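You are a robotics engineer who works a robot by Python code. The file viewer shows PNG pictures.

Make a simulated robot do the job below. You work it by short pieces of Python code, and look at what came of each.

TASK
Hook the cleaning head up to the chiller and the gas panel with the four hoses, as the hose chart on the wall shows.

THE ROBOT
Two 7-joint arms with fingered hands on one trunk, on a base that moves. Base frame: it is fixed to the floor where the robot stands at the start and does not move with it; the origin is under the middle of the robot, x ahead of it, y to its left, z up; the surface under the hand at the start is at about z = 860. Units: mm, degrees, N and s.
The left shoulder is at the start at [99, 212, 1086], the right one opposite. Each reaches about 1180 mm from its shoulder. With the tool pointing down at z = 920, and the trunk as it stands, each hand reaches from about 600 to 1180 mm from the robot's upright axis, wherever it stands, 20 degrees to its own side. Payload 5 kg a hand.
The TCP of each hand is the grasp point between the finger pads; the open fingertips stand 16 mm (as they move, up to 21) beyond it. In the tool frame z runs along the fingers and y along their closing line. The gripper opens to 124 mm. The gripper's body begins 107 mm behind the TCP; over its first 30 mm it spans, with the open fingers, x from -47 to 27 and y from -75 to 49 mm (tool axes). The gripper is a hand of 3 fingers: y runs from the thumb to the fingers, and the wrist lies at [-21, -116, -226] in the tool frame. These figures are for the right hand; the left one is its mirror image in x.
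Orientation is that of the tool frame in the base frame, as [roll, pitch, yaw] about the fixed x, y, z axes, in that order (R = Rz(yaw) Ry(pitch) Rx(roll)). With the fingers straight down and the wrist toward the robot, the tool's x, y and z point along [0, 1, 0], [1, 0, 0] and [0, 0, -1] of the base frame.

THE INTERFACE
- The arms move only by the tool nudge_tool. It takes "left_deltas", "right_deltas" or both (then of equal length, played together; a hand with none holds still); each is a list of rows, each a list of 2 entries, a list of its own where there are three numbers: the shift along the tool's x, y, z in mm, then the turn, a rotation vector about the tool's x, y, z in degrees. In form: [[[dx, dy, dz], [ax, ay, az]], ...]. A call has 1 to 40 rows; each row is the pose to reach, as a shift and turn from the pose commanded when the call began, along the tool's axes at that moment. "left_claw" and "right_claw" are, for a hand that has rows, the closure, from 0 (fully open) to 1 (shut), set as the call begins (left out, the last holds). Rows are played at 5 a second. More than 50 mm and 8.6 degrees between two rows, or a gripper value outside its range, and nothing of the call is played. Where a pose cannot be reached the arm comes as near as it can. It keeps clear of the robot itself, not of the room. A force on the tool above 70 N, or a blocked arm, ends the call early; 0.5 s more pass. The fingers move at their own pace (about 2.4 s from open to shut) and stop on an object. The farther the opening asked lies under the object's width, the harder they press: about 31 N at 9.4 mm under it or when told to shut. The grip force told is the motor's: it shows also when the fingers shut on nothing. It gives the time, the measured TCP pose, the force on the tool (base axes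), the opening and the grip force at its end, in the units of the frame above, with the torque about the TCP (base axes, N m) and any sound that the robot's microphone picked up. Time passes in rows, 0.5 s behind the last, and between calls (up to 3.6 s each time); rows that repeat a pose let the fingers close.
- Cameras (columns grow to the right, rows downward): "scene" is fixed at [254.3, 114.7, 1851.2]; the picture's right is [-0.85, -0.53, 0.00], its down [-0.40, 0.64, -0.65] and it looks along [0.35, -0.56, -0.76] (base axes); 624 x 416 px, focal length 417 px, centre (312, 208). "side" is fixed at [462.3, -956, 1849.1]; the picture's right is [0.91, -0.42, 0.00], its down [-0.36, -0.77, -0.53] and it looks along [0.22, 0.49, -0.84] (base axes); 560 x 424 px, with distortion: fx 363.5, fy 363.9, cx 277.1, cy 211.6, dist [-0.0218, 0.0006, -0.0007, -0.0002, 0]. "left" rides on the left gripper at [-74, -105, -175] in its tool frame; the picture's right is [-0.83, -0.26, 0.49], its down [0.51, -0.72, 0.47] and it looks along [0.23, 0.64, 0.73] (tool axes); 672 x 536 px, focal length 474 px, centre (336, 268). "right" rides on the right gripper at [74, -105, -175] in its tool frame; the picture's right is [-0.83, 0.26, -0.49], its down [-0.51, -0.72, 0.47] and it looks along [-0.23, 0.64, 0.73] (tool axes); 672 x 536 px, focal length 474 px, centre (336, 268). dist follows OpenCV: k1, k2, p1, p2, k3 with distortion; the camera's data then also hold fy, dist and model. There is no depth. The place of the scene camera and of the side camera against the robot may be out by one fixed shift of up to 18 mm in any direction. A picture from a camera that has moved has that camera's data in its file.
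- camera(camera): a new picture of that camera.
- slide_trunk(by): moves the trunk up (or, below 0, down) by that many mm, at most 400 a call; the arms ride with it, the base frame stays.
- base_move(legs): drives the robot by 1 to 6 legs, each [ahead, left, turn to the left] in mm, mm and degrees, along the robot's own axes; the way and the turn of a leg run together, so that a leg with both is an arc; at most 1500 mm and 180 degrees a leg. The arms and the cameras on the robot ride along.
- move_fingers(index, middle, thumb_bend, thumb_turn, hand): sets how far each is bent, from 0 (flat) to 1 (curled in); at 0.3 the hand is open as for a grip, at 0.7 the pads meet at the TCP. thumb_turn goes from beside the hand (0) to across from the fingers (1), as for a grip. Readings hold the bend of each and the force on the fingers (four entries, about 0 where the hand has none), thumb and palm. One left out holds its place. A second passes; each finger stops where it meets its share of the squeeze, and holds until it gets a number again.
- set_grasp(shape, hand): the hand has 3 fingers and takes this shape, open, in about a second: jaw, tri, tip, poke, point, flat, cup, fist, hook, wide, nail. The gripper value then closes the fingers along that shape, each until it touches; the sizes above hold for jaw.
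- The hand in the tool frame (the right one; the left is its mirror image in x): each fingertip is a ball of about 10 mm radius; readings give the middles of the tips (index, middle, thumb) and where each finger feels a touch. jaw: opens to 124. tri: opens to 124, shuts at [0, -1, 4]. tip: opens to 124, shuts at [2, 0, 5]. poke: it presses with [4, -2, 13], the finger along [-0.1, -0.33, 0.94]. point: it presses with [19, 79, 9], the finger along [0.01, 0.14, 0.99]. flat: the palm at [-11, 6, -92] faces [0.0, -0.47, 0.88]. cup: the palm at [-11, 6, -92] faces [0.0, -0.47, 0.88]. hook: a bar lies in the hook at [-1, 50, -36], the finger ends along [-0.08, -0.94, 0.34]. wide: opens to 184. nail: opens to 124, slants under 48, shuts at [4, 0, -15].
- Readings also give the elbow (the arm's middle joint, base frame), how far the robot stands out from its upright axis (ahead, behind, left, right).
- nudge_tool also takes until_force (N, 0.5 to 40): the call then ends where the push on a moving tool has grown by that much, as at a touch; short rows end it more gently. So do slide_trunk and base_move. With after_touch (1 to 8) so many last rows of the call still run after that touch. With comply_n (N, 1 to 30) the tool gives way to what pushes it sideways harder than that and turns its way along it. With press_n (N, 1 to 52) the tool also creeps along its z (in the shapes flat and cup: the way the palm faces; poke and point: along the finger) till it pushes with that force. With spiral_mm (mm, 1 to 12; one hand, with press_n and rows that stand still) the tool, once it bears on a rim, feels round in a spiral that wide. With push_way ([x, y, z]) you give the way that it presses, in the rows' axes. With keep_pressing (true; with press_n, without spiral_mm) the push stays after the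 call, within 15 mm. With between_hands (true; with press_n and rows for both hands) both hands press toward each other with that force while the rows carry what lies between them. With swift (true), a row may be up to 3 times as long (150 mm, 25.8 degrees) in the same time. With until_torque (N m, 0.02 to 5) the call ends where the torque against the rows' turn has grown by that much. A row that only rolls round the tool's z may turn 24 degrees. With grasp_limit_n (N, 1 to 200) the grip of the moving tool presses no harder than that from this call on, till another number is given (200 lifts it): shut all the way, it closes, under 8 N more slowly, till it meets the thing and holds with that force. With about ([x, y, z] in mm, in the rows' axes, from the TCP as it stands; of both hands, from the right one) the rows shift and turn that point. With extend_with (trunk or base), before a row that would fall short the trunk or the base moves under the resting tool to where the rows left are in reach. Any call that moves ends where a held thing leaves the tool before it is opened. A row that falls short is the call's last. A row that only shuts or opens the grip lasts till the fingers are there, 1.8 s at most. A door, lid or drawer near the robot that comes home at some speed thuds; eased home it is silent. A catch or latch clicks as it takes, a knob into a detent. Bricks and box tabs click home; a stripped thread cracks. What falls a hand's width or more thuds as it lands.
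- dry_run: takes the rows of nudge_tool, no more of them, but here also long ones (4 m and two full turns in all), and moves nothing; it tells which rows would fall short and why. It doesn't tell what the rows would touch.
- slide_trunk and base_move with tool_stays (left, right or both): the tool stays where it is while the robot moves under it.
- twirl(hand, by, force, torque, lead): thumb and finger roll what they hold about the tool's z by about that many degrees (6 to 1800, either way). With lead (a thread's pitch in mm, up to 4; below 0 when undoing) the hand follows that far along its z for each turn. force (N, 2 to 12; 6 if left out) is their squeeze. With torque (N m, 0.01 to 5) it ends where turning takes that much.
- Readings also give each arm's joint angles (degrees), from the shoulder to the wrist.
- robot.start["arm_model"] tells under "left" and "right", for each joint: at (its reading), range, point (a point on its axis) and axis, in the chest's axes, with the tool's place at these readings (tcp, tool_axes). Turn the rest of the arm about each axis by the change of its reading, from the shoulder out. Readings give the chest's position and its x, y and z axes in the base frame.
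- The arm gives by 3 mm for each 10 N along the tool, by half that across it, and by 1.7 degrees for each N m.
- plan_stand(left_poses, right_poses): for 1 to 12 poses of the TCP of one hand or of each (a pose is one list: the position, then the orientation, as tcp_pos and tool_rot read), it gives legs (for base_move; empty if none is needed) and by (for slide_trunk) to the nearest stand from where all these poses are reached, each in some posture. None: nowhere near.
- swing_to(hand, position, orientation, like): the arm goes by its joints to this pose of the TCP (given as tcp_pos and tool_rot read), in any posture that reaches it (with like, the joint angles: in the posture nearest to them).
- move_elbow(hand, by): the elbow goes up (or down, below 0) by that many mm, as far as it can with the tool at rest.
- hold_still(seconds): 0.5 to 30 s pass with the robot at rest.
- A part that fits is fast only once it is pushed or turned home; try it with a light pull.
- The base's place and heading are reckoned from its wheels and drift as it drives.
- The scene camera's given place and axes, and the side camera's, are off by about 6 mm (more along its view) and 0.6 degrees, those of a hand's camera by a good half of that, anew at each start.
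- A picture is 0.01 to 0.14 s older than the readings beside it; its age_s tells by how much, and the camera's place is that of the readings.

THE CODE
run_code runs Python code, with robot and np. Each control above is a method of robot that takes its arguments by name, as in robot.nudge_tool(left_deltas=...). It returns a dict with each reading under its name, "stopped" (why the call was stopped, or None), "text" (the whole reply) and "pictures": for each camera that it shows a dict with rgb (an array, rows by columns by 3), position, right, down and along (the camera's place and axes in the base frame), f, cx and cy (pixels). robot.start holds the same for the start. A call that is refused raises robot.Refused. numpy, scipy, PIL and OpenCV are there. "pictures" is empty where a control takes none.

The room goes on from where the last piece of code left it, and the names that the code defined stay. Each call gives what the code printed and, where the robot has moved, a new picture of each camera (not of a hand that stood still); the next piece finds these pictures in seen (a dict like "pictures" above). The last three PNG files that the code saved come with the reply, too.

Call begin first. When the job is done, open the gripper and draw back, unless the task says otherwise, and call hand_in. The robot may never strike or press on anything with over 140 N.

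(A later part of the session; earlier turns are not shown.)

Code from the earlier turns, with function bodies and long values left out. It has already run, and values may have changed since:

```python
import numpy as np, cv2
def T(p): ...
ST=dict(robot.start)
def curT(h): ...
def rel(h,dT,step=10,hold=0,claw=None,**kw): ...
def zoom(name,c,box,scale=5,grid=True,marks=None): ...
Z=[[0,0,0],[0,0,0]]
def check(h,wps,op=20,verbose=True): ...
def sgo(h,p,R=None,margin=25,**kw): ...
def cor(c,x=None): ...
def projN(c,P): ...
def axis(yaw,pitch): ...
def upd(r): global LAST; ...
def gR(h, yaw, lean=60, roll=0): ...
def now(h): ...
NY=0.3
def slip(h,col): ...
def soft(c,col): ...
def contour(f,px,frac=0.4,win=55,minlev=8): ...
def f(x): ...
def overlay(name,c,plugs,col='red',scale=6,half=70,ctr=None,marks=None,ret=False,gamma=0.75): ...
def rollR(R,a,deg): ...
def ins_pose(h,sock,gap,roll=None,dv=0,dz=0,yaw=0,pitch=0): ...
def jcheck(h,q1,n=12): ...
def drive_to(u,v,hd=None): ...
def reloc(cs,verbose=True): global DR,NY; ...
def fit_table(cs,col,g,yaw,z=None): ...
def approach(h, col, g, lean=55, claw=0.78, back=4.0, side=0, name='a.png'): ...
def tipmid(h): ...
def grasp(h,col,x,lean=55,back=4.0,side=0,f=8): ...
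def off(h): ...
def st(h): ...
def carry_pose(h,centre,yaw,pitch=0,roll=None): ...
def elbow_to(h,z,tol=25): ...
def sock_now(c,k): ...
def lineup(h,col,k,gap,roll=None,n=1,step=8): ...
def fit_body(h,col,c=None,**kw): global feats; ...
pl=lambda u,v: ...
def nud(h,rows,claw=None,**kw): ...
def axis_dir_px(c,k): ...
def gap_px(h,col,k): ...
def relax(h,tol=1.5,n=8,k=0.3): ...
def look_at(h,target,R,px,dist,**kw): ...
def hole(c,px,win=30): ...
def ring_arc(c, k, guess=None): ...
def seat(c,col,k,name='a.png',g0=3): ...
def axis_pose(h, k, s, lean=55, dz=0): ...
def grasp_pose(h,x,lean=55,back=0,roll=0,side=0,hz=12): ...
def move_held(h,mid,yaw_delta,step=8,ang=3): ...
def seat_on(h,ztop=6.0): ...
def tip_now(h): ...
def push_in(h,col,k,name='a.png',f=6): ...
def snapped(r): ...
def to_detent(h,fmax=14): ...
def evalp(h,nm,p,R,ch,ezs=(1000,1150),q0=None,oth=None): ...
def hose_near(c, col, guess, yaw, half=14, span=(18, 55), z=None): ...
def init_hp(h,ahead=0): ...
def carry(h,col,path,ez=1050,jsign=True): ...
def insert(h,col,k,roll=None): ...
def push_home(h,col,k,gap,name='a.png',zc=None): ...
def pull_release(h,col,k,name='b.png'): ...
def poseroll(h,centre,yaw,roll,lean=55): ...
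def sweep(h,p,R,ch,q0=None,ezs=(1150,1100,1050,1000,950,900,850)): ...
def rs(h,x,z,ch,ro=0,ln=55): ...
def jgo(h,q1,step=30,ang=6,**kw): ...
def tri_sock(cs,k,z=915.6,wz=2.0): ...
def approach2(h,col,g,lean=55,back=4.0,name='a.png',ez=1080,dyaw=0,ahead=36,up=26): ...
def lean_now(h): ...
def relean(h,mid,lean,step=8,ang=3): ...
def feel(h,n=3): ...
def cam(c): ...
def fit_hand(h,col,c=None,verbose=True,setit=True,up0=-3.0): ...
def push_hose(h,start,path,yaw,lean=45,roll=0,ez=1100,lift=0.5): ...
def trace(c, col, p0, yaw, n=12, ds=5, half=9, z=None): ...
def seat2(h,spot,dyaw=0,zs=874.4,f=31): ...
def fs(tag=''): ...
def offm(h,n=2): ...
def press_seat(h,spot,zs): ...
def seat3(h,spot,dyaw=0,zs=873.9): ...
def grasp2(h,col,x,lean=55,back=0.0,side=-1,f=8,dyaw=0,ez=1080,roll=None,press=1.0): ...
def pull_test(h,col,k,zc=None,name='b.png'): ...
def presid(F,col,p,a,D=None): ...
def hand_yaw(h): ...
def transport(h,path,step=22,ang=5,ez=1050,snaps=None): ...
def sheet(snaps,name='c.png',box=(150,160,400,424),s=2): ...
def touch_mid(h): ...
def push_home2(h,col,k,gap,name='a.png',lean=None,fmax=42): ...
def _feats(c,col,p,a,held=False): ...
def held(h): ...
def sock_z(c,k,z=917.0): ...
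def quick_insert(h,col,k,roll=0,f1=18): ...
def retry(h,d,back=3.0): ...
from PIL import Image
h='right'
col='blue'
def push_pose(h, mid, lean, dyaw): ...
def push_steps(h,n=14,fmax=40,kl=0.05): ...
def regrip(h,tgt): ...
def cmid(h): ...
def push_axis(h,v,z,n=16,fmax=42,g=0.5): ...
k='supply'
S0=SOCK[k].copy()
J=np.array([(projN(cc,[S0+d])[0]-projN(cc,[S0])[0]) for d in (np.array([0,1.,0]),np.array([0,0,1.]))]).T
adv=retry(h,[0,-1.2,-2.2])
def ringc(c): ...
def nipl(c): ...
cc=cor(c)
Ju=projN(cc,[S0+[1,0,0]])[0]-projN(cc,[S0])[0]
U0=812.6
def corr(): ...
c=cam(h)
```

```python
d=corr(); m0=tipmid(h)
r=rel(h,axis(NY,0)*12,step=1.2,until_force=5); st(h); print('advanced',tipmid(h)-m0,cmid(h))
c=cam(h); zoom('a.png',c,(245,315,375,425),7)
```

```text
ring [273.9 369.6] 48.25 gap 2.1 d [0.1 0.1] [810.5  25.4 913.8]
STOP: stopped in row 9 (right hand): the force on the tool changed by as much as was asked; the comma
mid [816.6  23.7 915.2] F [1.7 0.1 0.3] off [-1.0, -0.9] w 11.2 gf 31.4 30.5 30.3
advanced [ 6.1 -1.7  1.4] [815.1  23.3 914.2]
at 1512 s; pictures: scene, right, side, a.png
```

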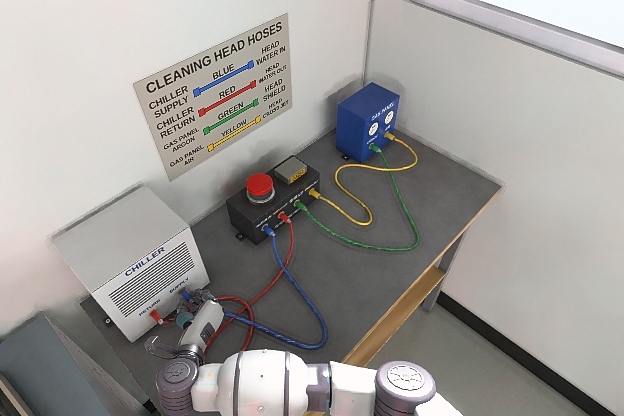

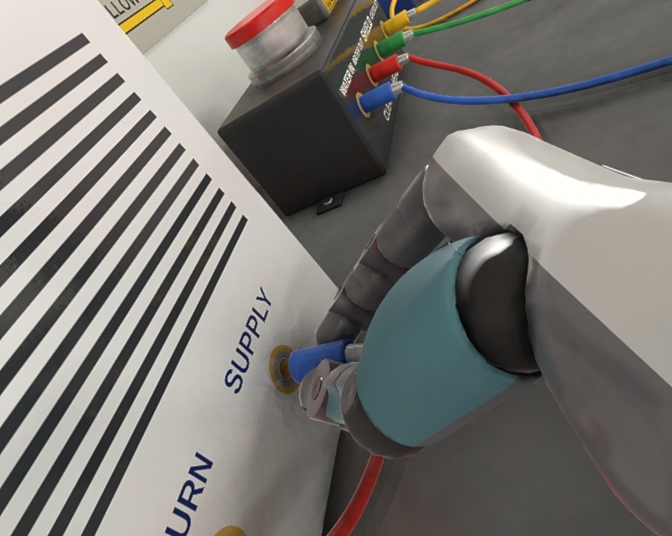

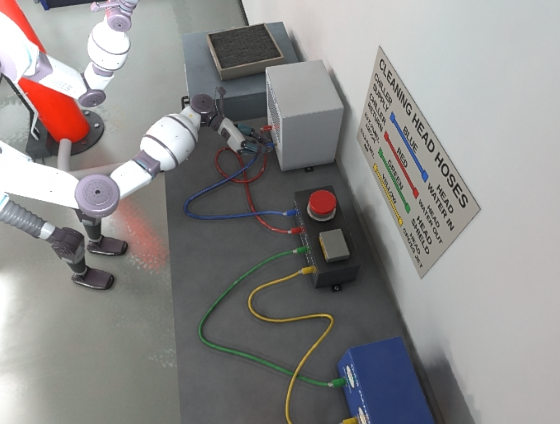

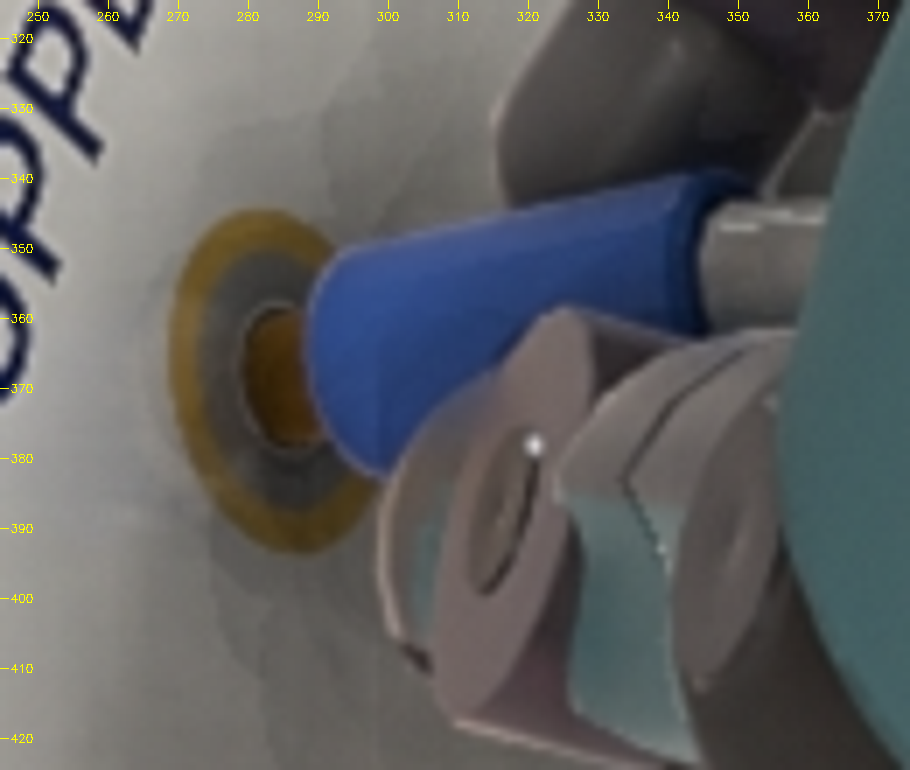

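```python
def push_axis2(h,v,z,umax,n=16,fmax=18,g=0.4):
    ax=axis(NY,0); sn=0
    for i in range(n):
        m=cmid(h)
        if m is None: break
        e=np.clip(np.array([0,v-m[1],z-m[2]])*g,-.8,.8)
        r=rel(h,ax*1.8+e,step=1.1,hold=0); st(h); print('      ',cmid(h))
        F=T(ST[h+'_contact_force']); o=off(h)
        if snapped(r) or sn: sn+=1; print('SNAP')
        if (sn and F@ax<-12) or sn>2 or F@ax<-fmax or o is None or max(np.abs(o))>4 or tipmid(h)[0]>umax: break
    relax(h,2,7); return sn>0
sn=push_axis2(h,23.0,916.0,827.5); print(sn)
c=cam(h); zoom('a.png',c,(245,315,375,425),7)
```

```text
mid [816.9  23.8 915.2] F [-4.1 -0.4  0.3] off [-0.3, -0.8] w 11.1 gf 30.7 31.1 30.6
       [815.8  22.8 914.6]
mid [820.7  23.4 915. ] F [-3.9 -0.9 -0.3] off [-0.9, 0.7] w 11.1 gf 31.1 31.5 30.0
       [819.2  23.  915. ]
mid [820.8  23.4 915.2] F [-5.4 -1.9 -0.1] off [-0.4, 0.3] w 11.1 gf 31.0 32.0 29.9
       [819.7  23.3 915.2]
mid [819.5  24.7 916. ] F [-8.5 -1.9 -1. ] off [0.5, -0.6] w 11.6 gf 30.9 32.0 29.6
       [819.3  22.7 915.9]
mid [820.8  24.2 915.9] F [-11.5  -2.1  -2.5] off [1.6, -0.3] w 11.5 gf 30.6 31.9 29.7
       [821.3  22.8 916.5]
mid [821.4  23.5 915.9] F [-11.5  -1.9  -1.6] off [0.5, -0.4] w 11.6 gf 31.0 31.9 30.0
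       [821.6  23.7 916. ]
mid [822.1  23.  916.2] F [-16.2  -2.2  -2. ] off [1.6, -0.2] w 11.6 gf 30.9 32.0 30.5
       [821.6  22.6 916.9]
  >> heard: snap
mid [826.   23.3 914.6] F [-12.7  -2.1  -1.3] off [1.9, 0.7] w 11.6 gf 31.3 32.1 29.8
       [825.6  22.7 915.9]
SNAP
relaxed [-1.8  0.3  0.5]
True
at 1518 s; pictures: scene, right, side, a.png
```

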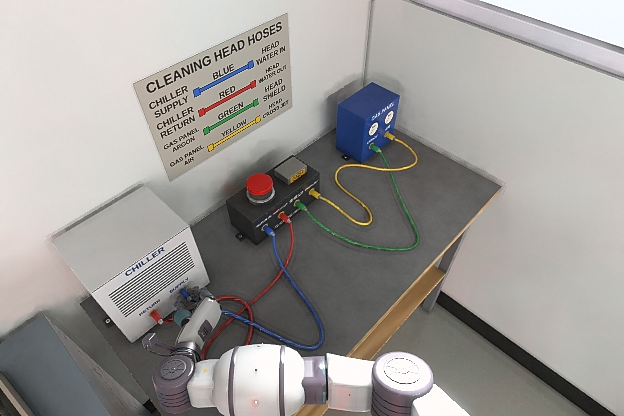

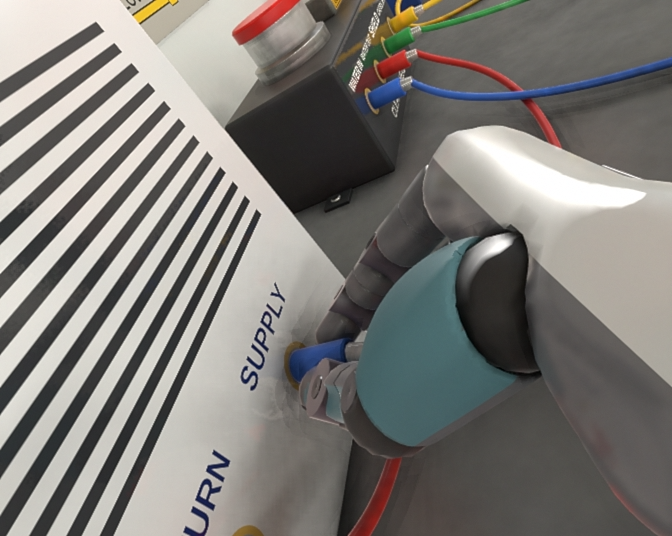

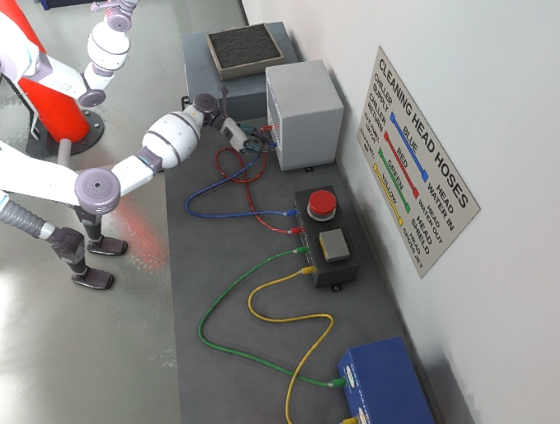

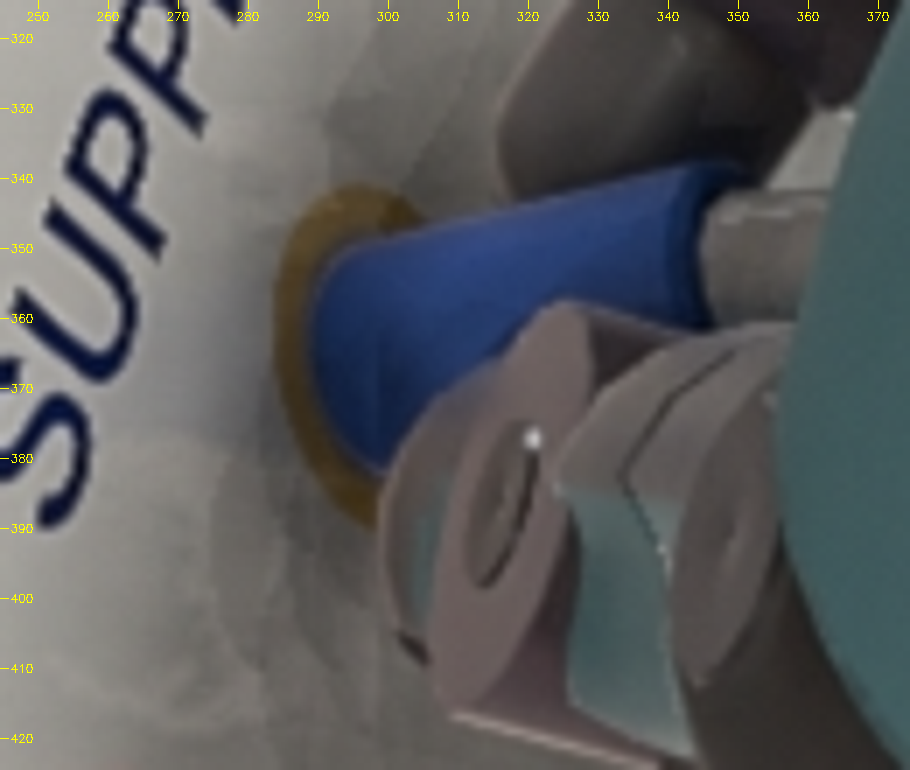

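```python
pull_release(h,col,k)
st(h); print(now(h))
p0,R0=curT(h); check(h,[(p0+[-90,0,70],R0)],op=27)
rel(h,[-90,0,70],step=15); st(h); print(now(h))
c=cam(h); Image.fromarray(c['rgb']).save('a.png')
```

```text
mid [824.   23.7 914.6] F [ 9.4 -0.5 -1. ] off [1.2, -0.4] w 11.5 gf 30.8 28.5 28.6
moved [-1.7 -0.9  0.3]
relaxed [-0.1  0.4 -1.3]
mid [814.7  25.  958. ] F [-0.7  0.9 -0.8] off None w 28.7 gf 0.1 0.0 0.0
[(17, 'f', 'chiller'), (76, 'fore', 'table'), (84, 'p', 'chiller')]
[ 720.6   25.1 1029.4] ikerr 0.0 q [  94.    6.  -72.   93.   -8. -109.  155.] [(47, 'f', 'chiller'), (89, 'fore', 'table'), (110, 'f', 'table')]
mid [ 725.4   25.9 1029.6] F [-0.1 -0.2 -0.1] off None w 28.6 gf 0.0 0.0 0.1
[(107, 'f', 'chiller'), (119, 'fore', 'table'), (158, 'f', 'table')]
at 1527 s; pictures: scene, right, side, b.png, a.png
```

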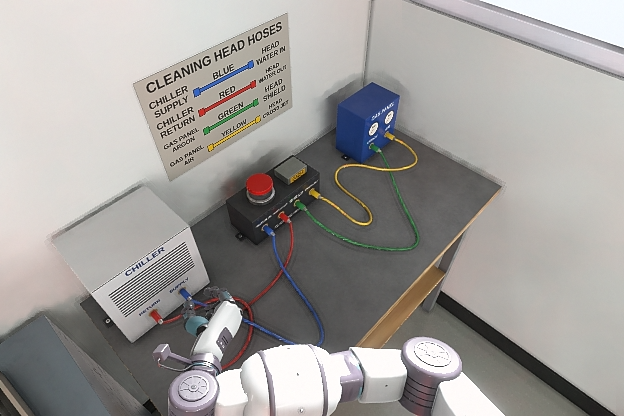

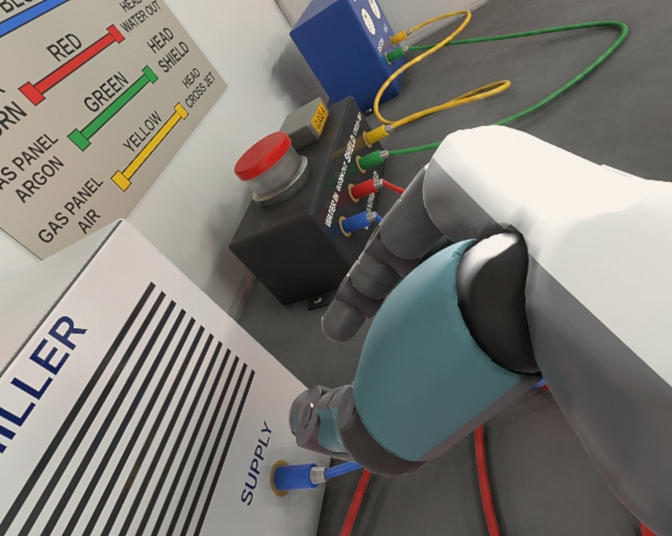

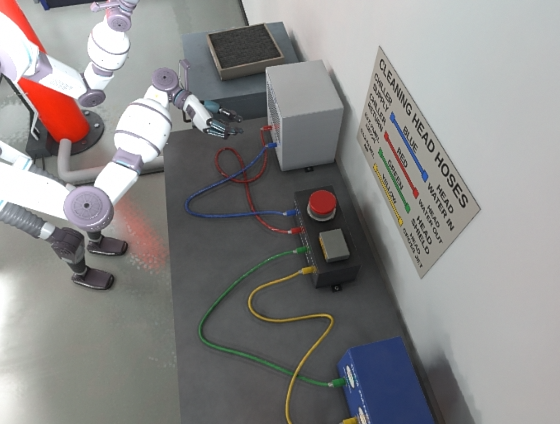

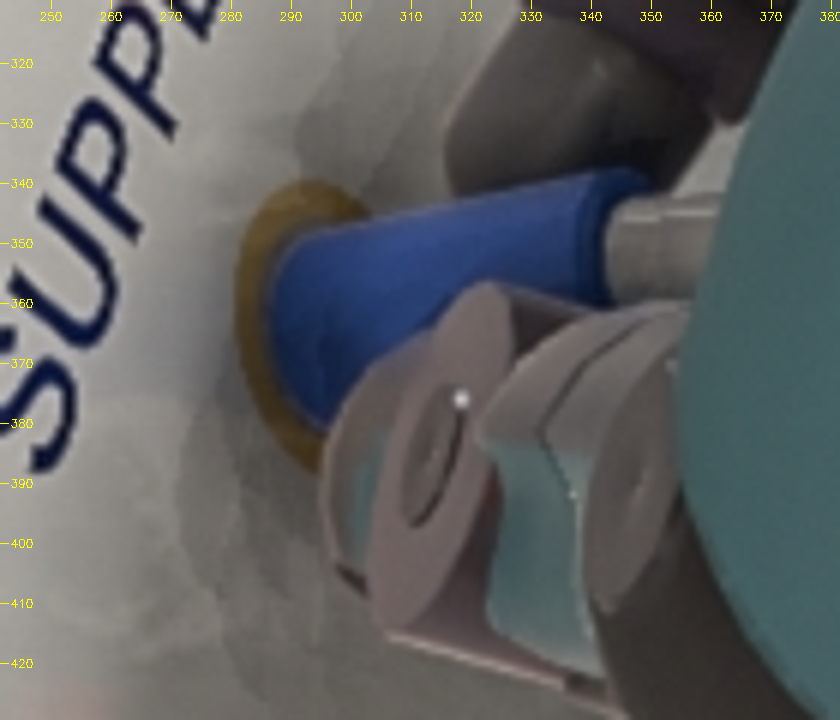

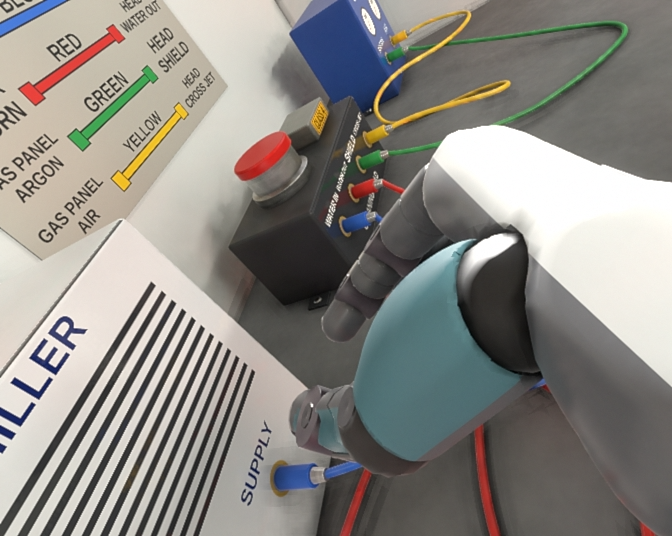

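```python
sgo(h,[600,-20,1060],gR(h,55,58),margin=20); upd(robot.hold_still(seconds=.6)); cA=cam(h)
sgo(h,[520,-300,1090],gR(h,22,58),margin=20); upd(robot.hold_still(seconds=.6)); cB=cam(h)
nud('right',[Z]*10,claw=0.0); nud('left',[Z]*10,claw=0.0)
print(ST['right_width'],ST['left_width'],now('right'),now('left'))
Image.fromarray(np.hstack([cA['rgb'],cB['rgb']])).save('a.png')
cs=cam('side'); cc_=cam('scene')
zoom('b.png',cc_,(110,0,450,350),3)
zoom('c.png',cs,(160,100,400,424),3)
```

```text
118.2 116.3 [(217, 'f', 'table'), (246, 'p', 'table'), (284, 'w', 'table')] [(248, 'fore', 'cab'), (272, 'w', 'cab'), (335, 'fore', 'table')]
at 1548 s; pictures: scene, right, left, side, a.png, b.png, c.png
```

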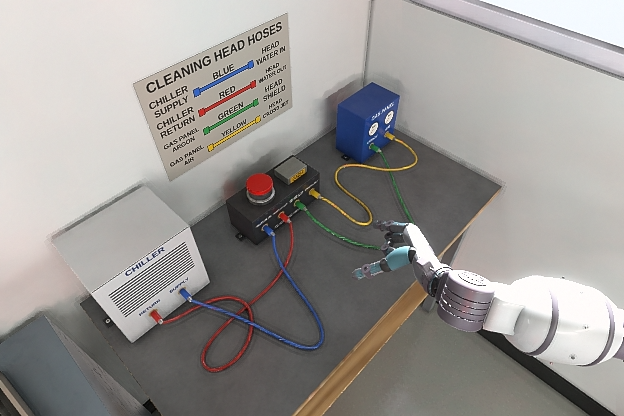

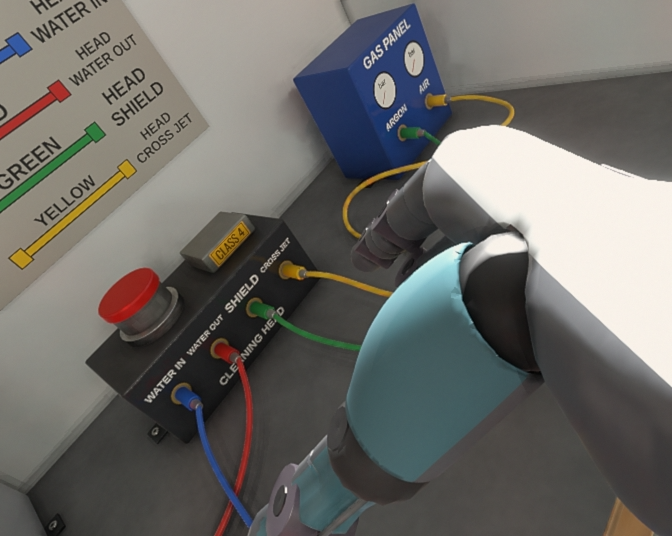

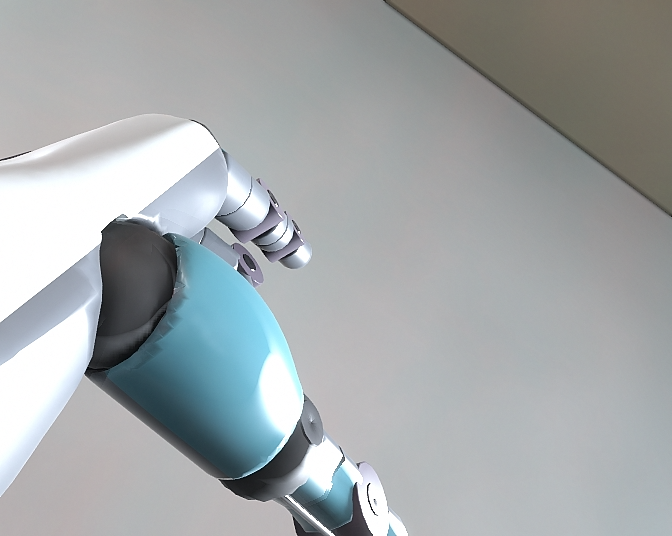

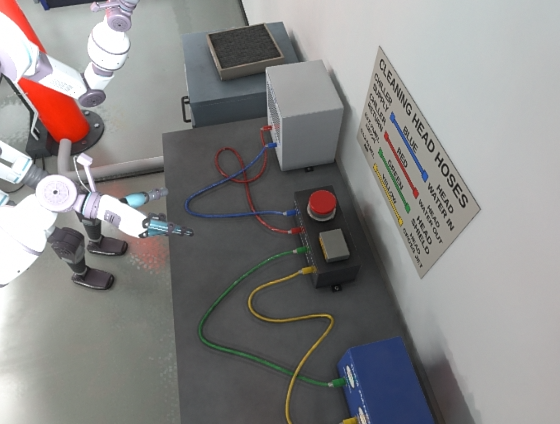

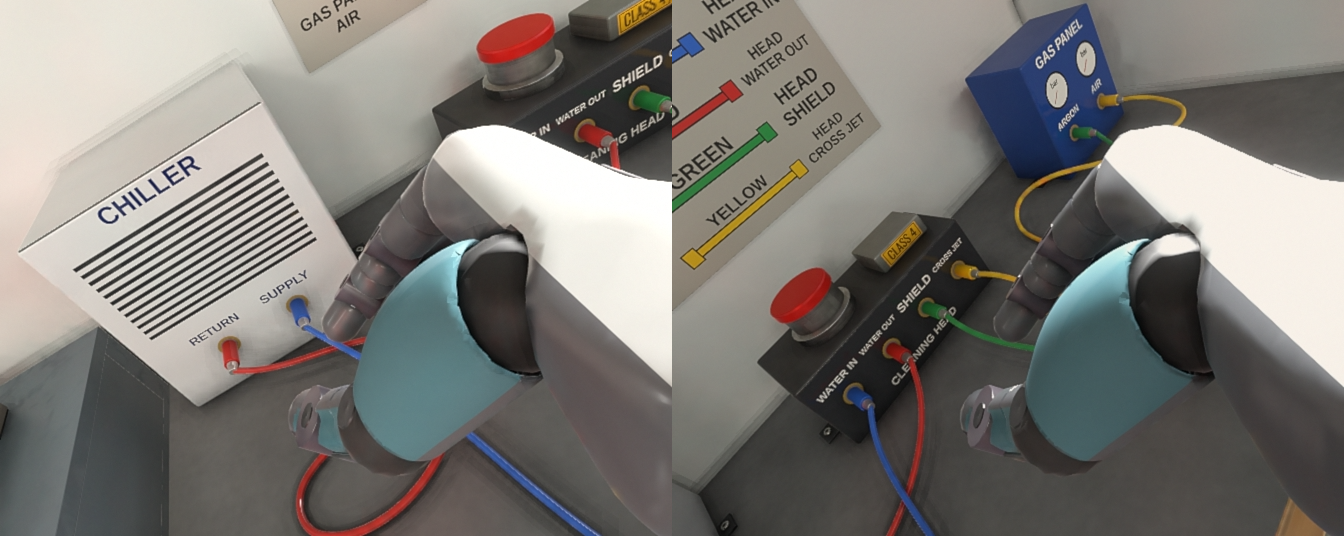

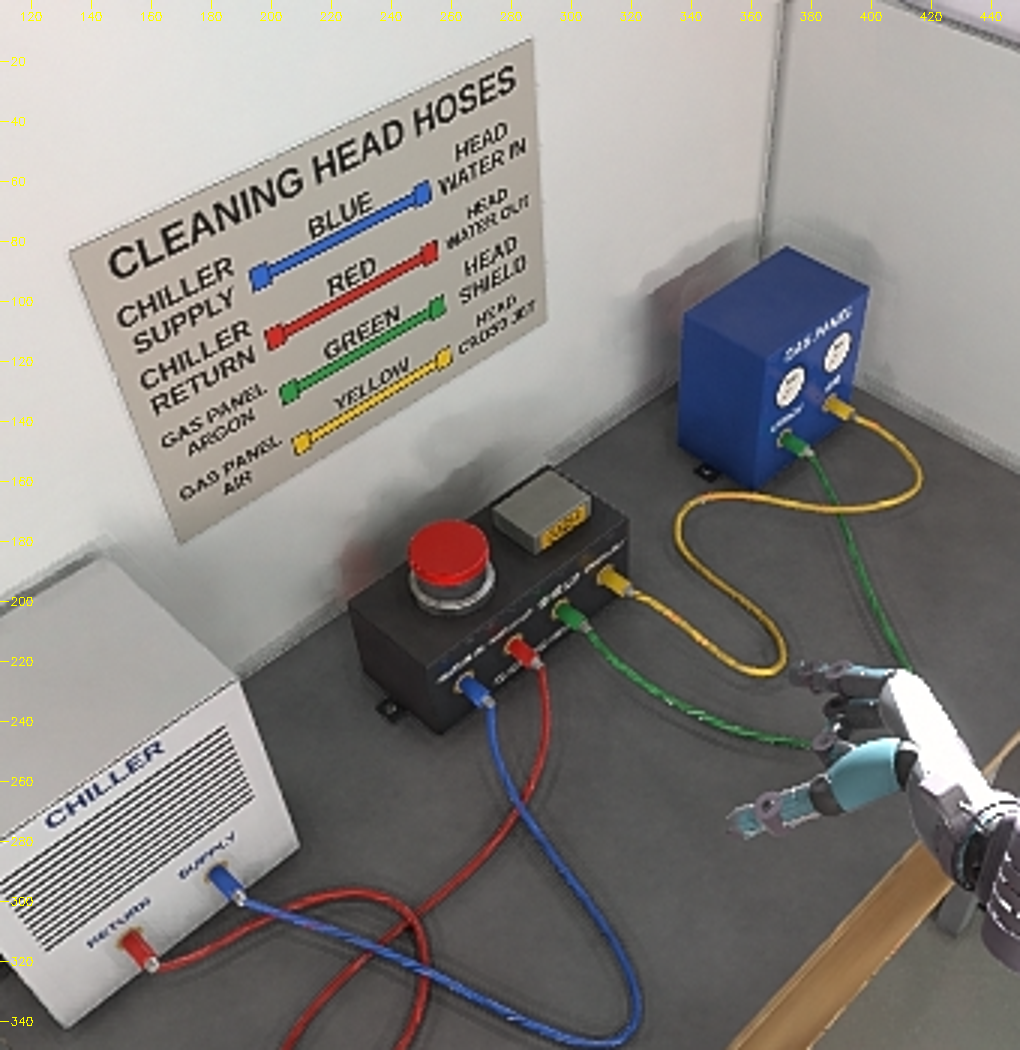

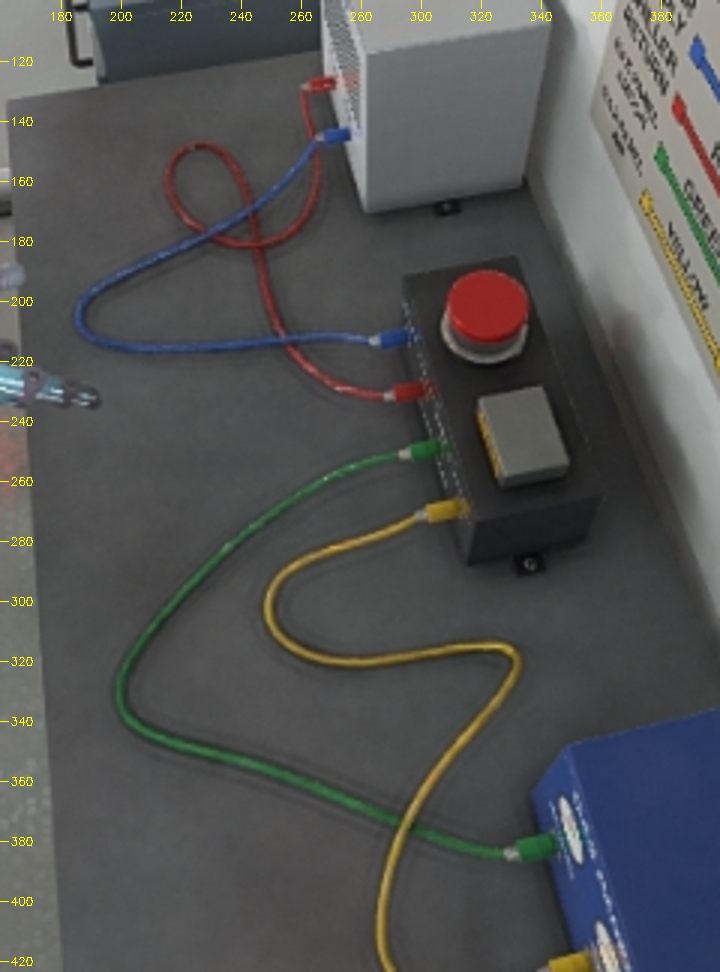

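Request:
hand_in()

```text
Handed in.
```

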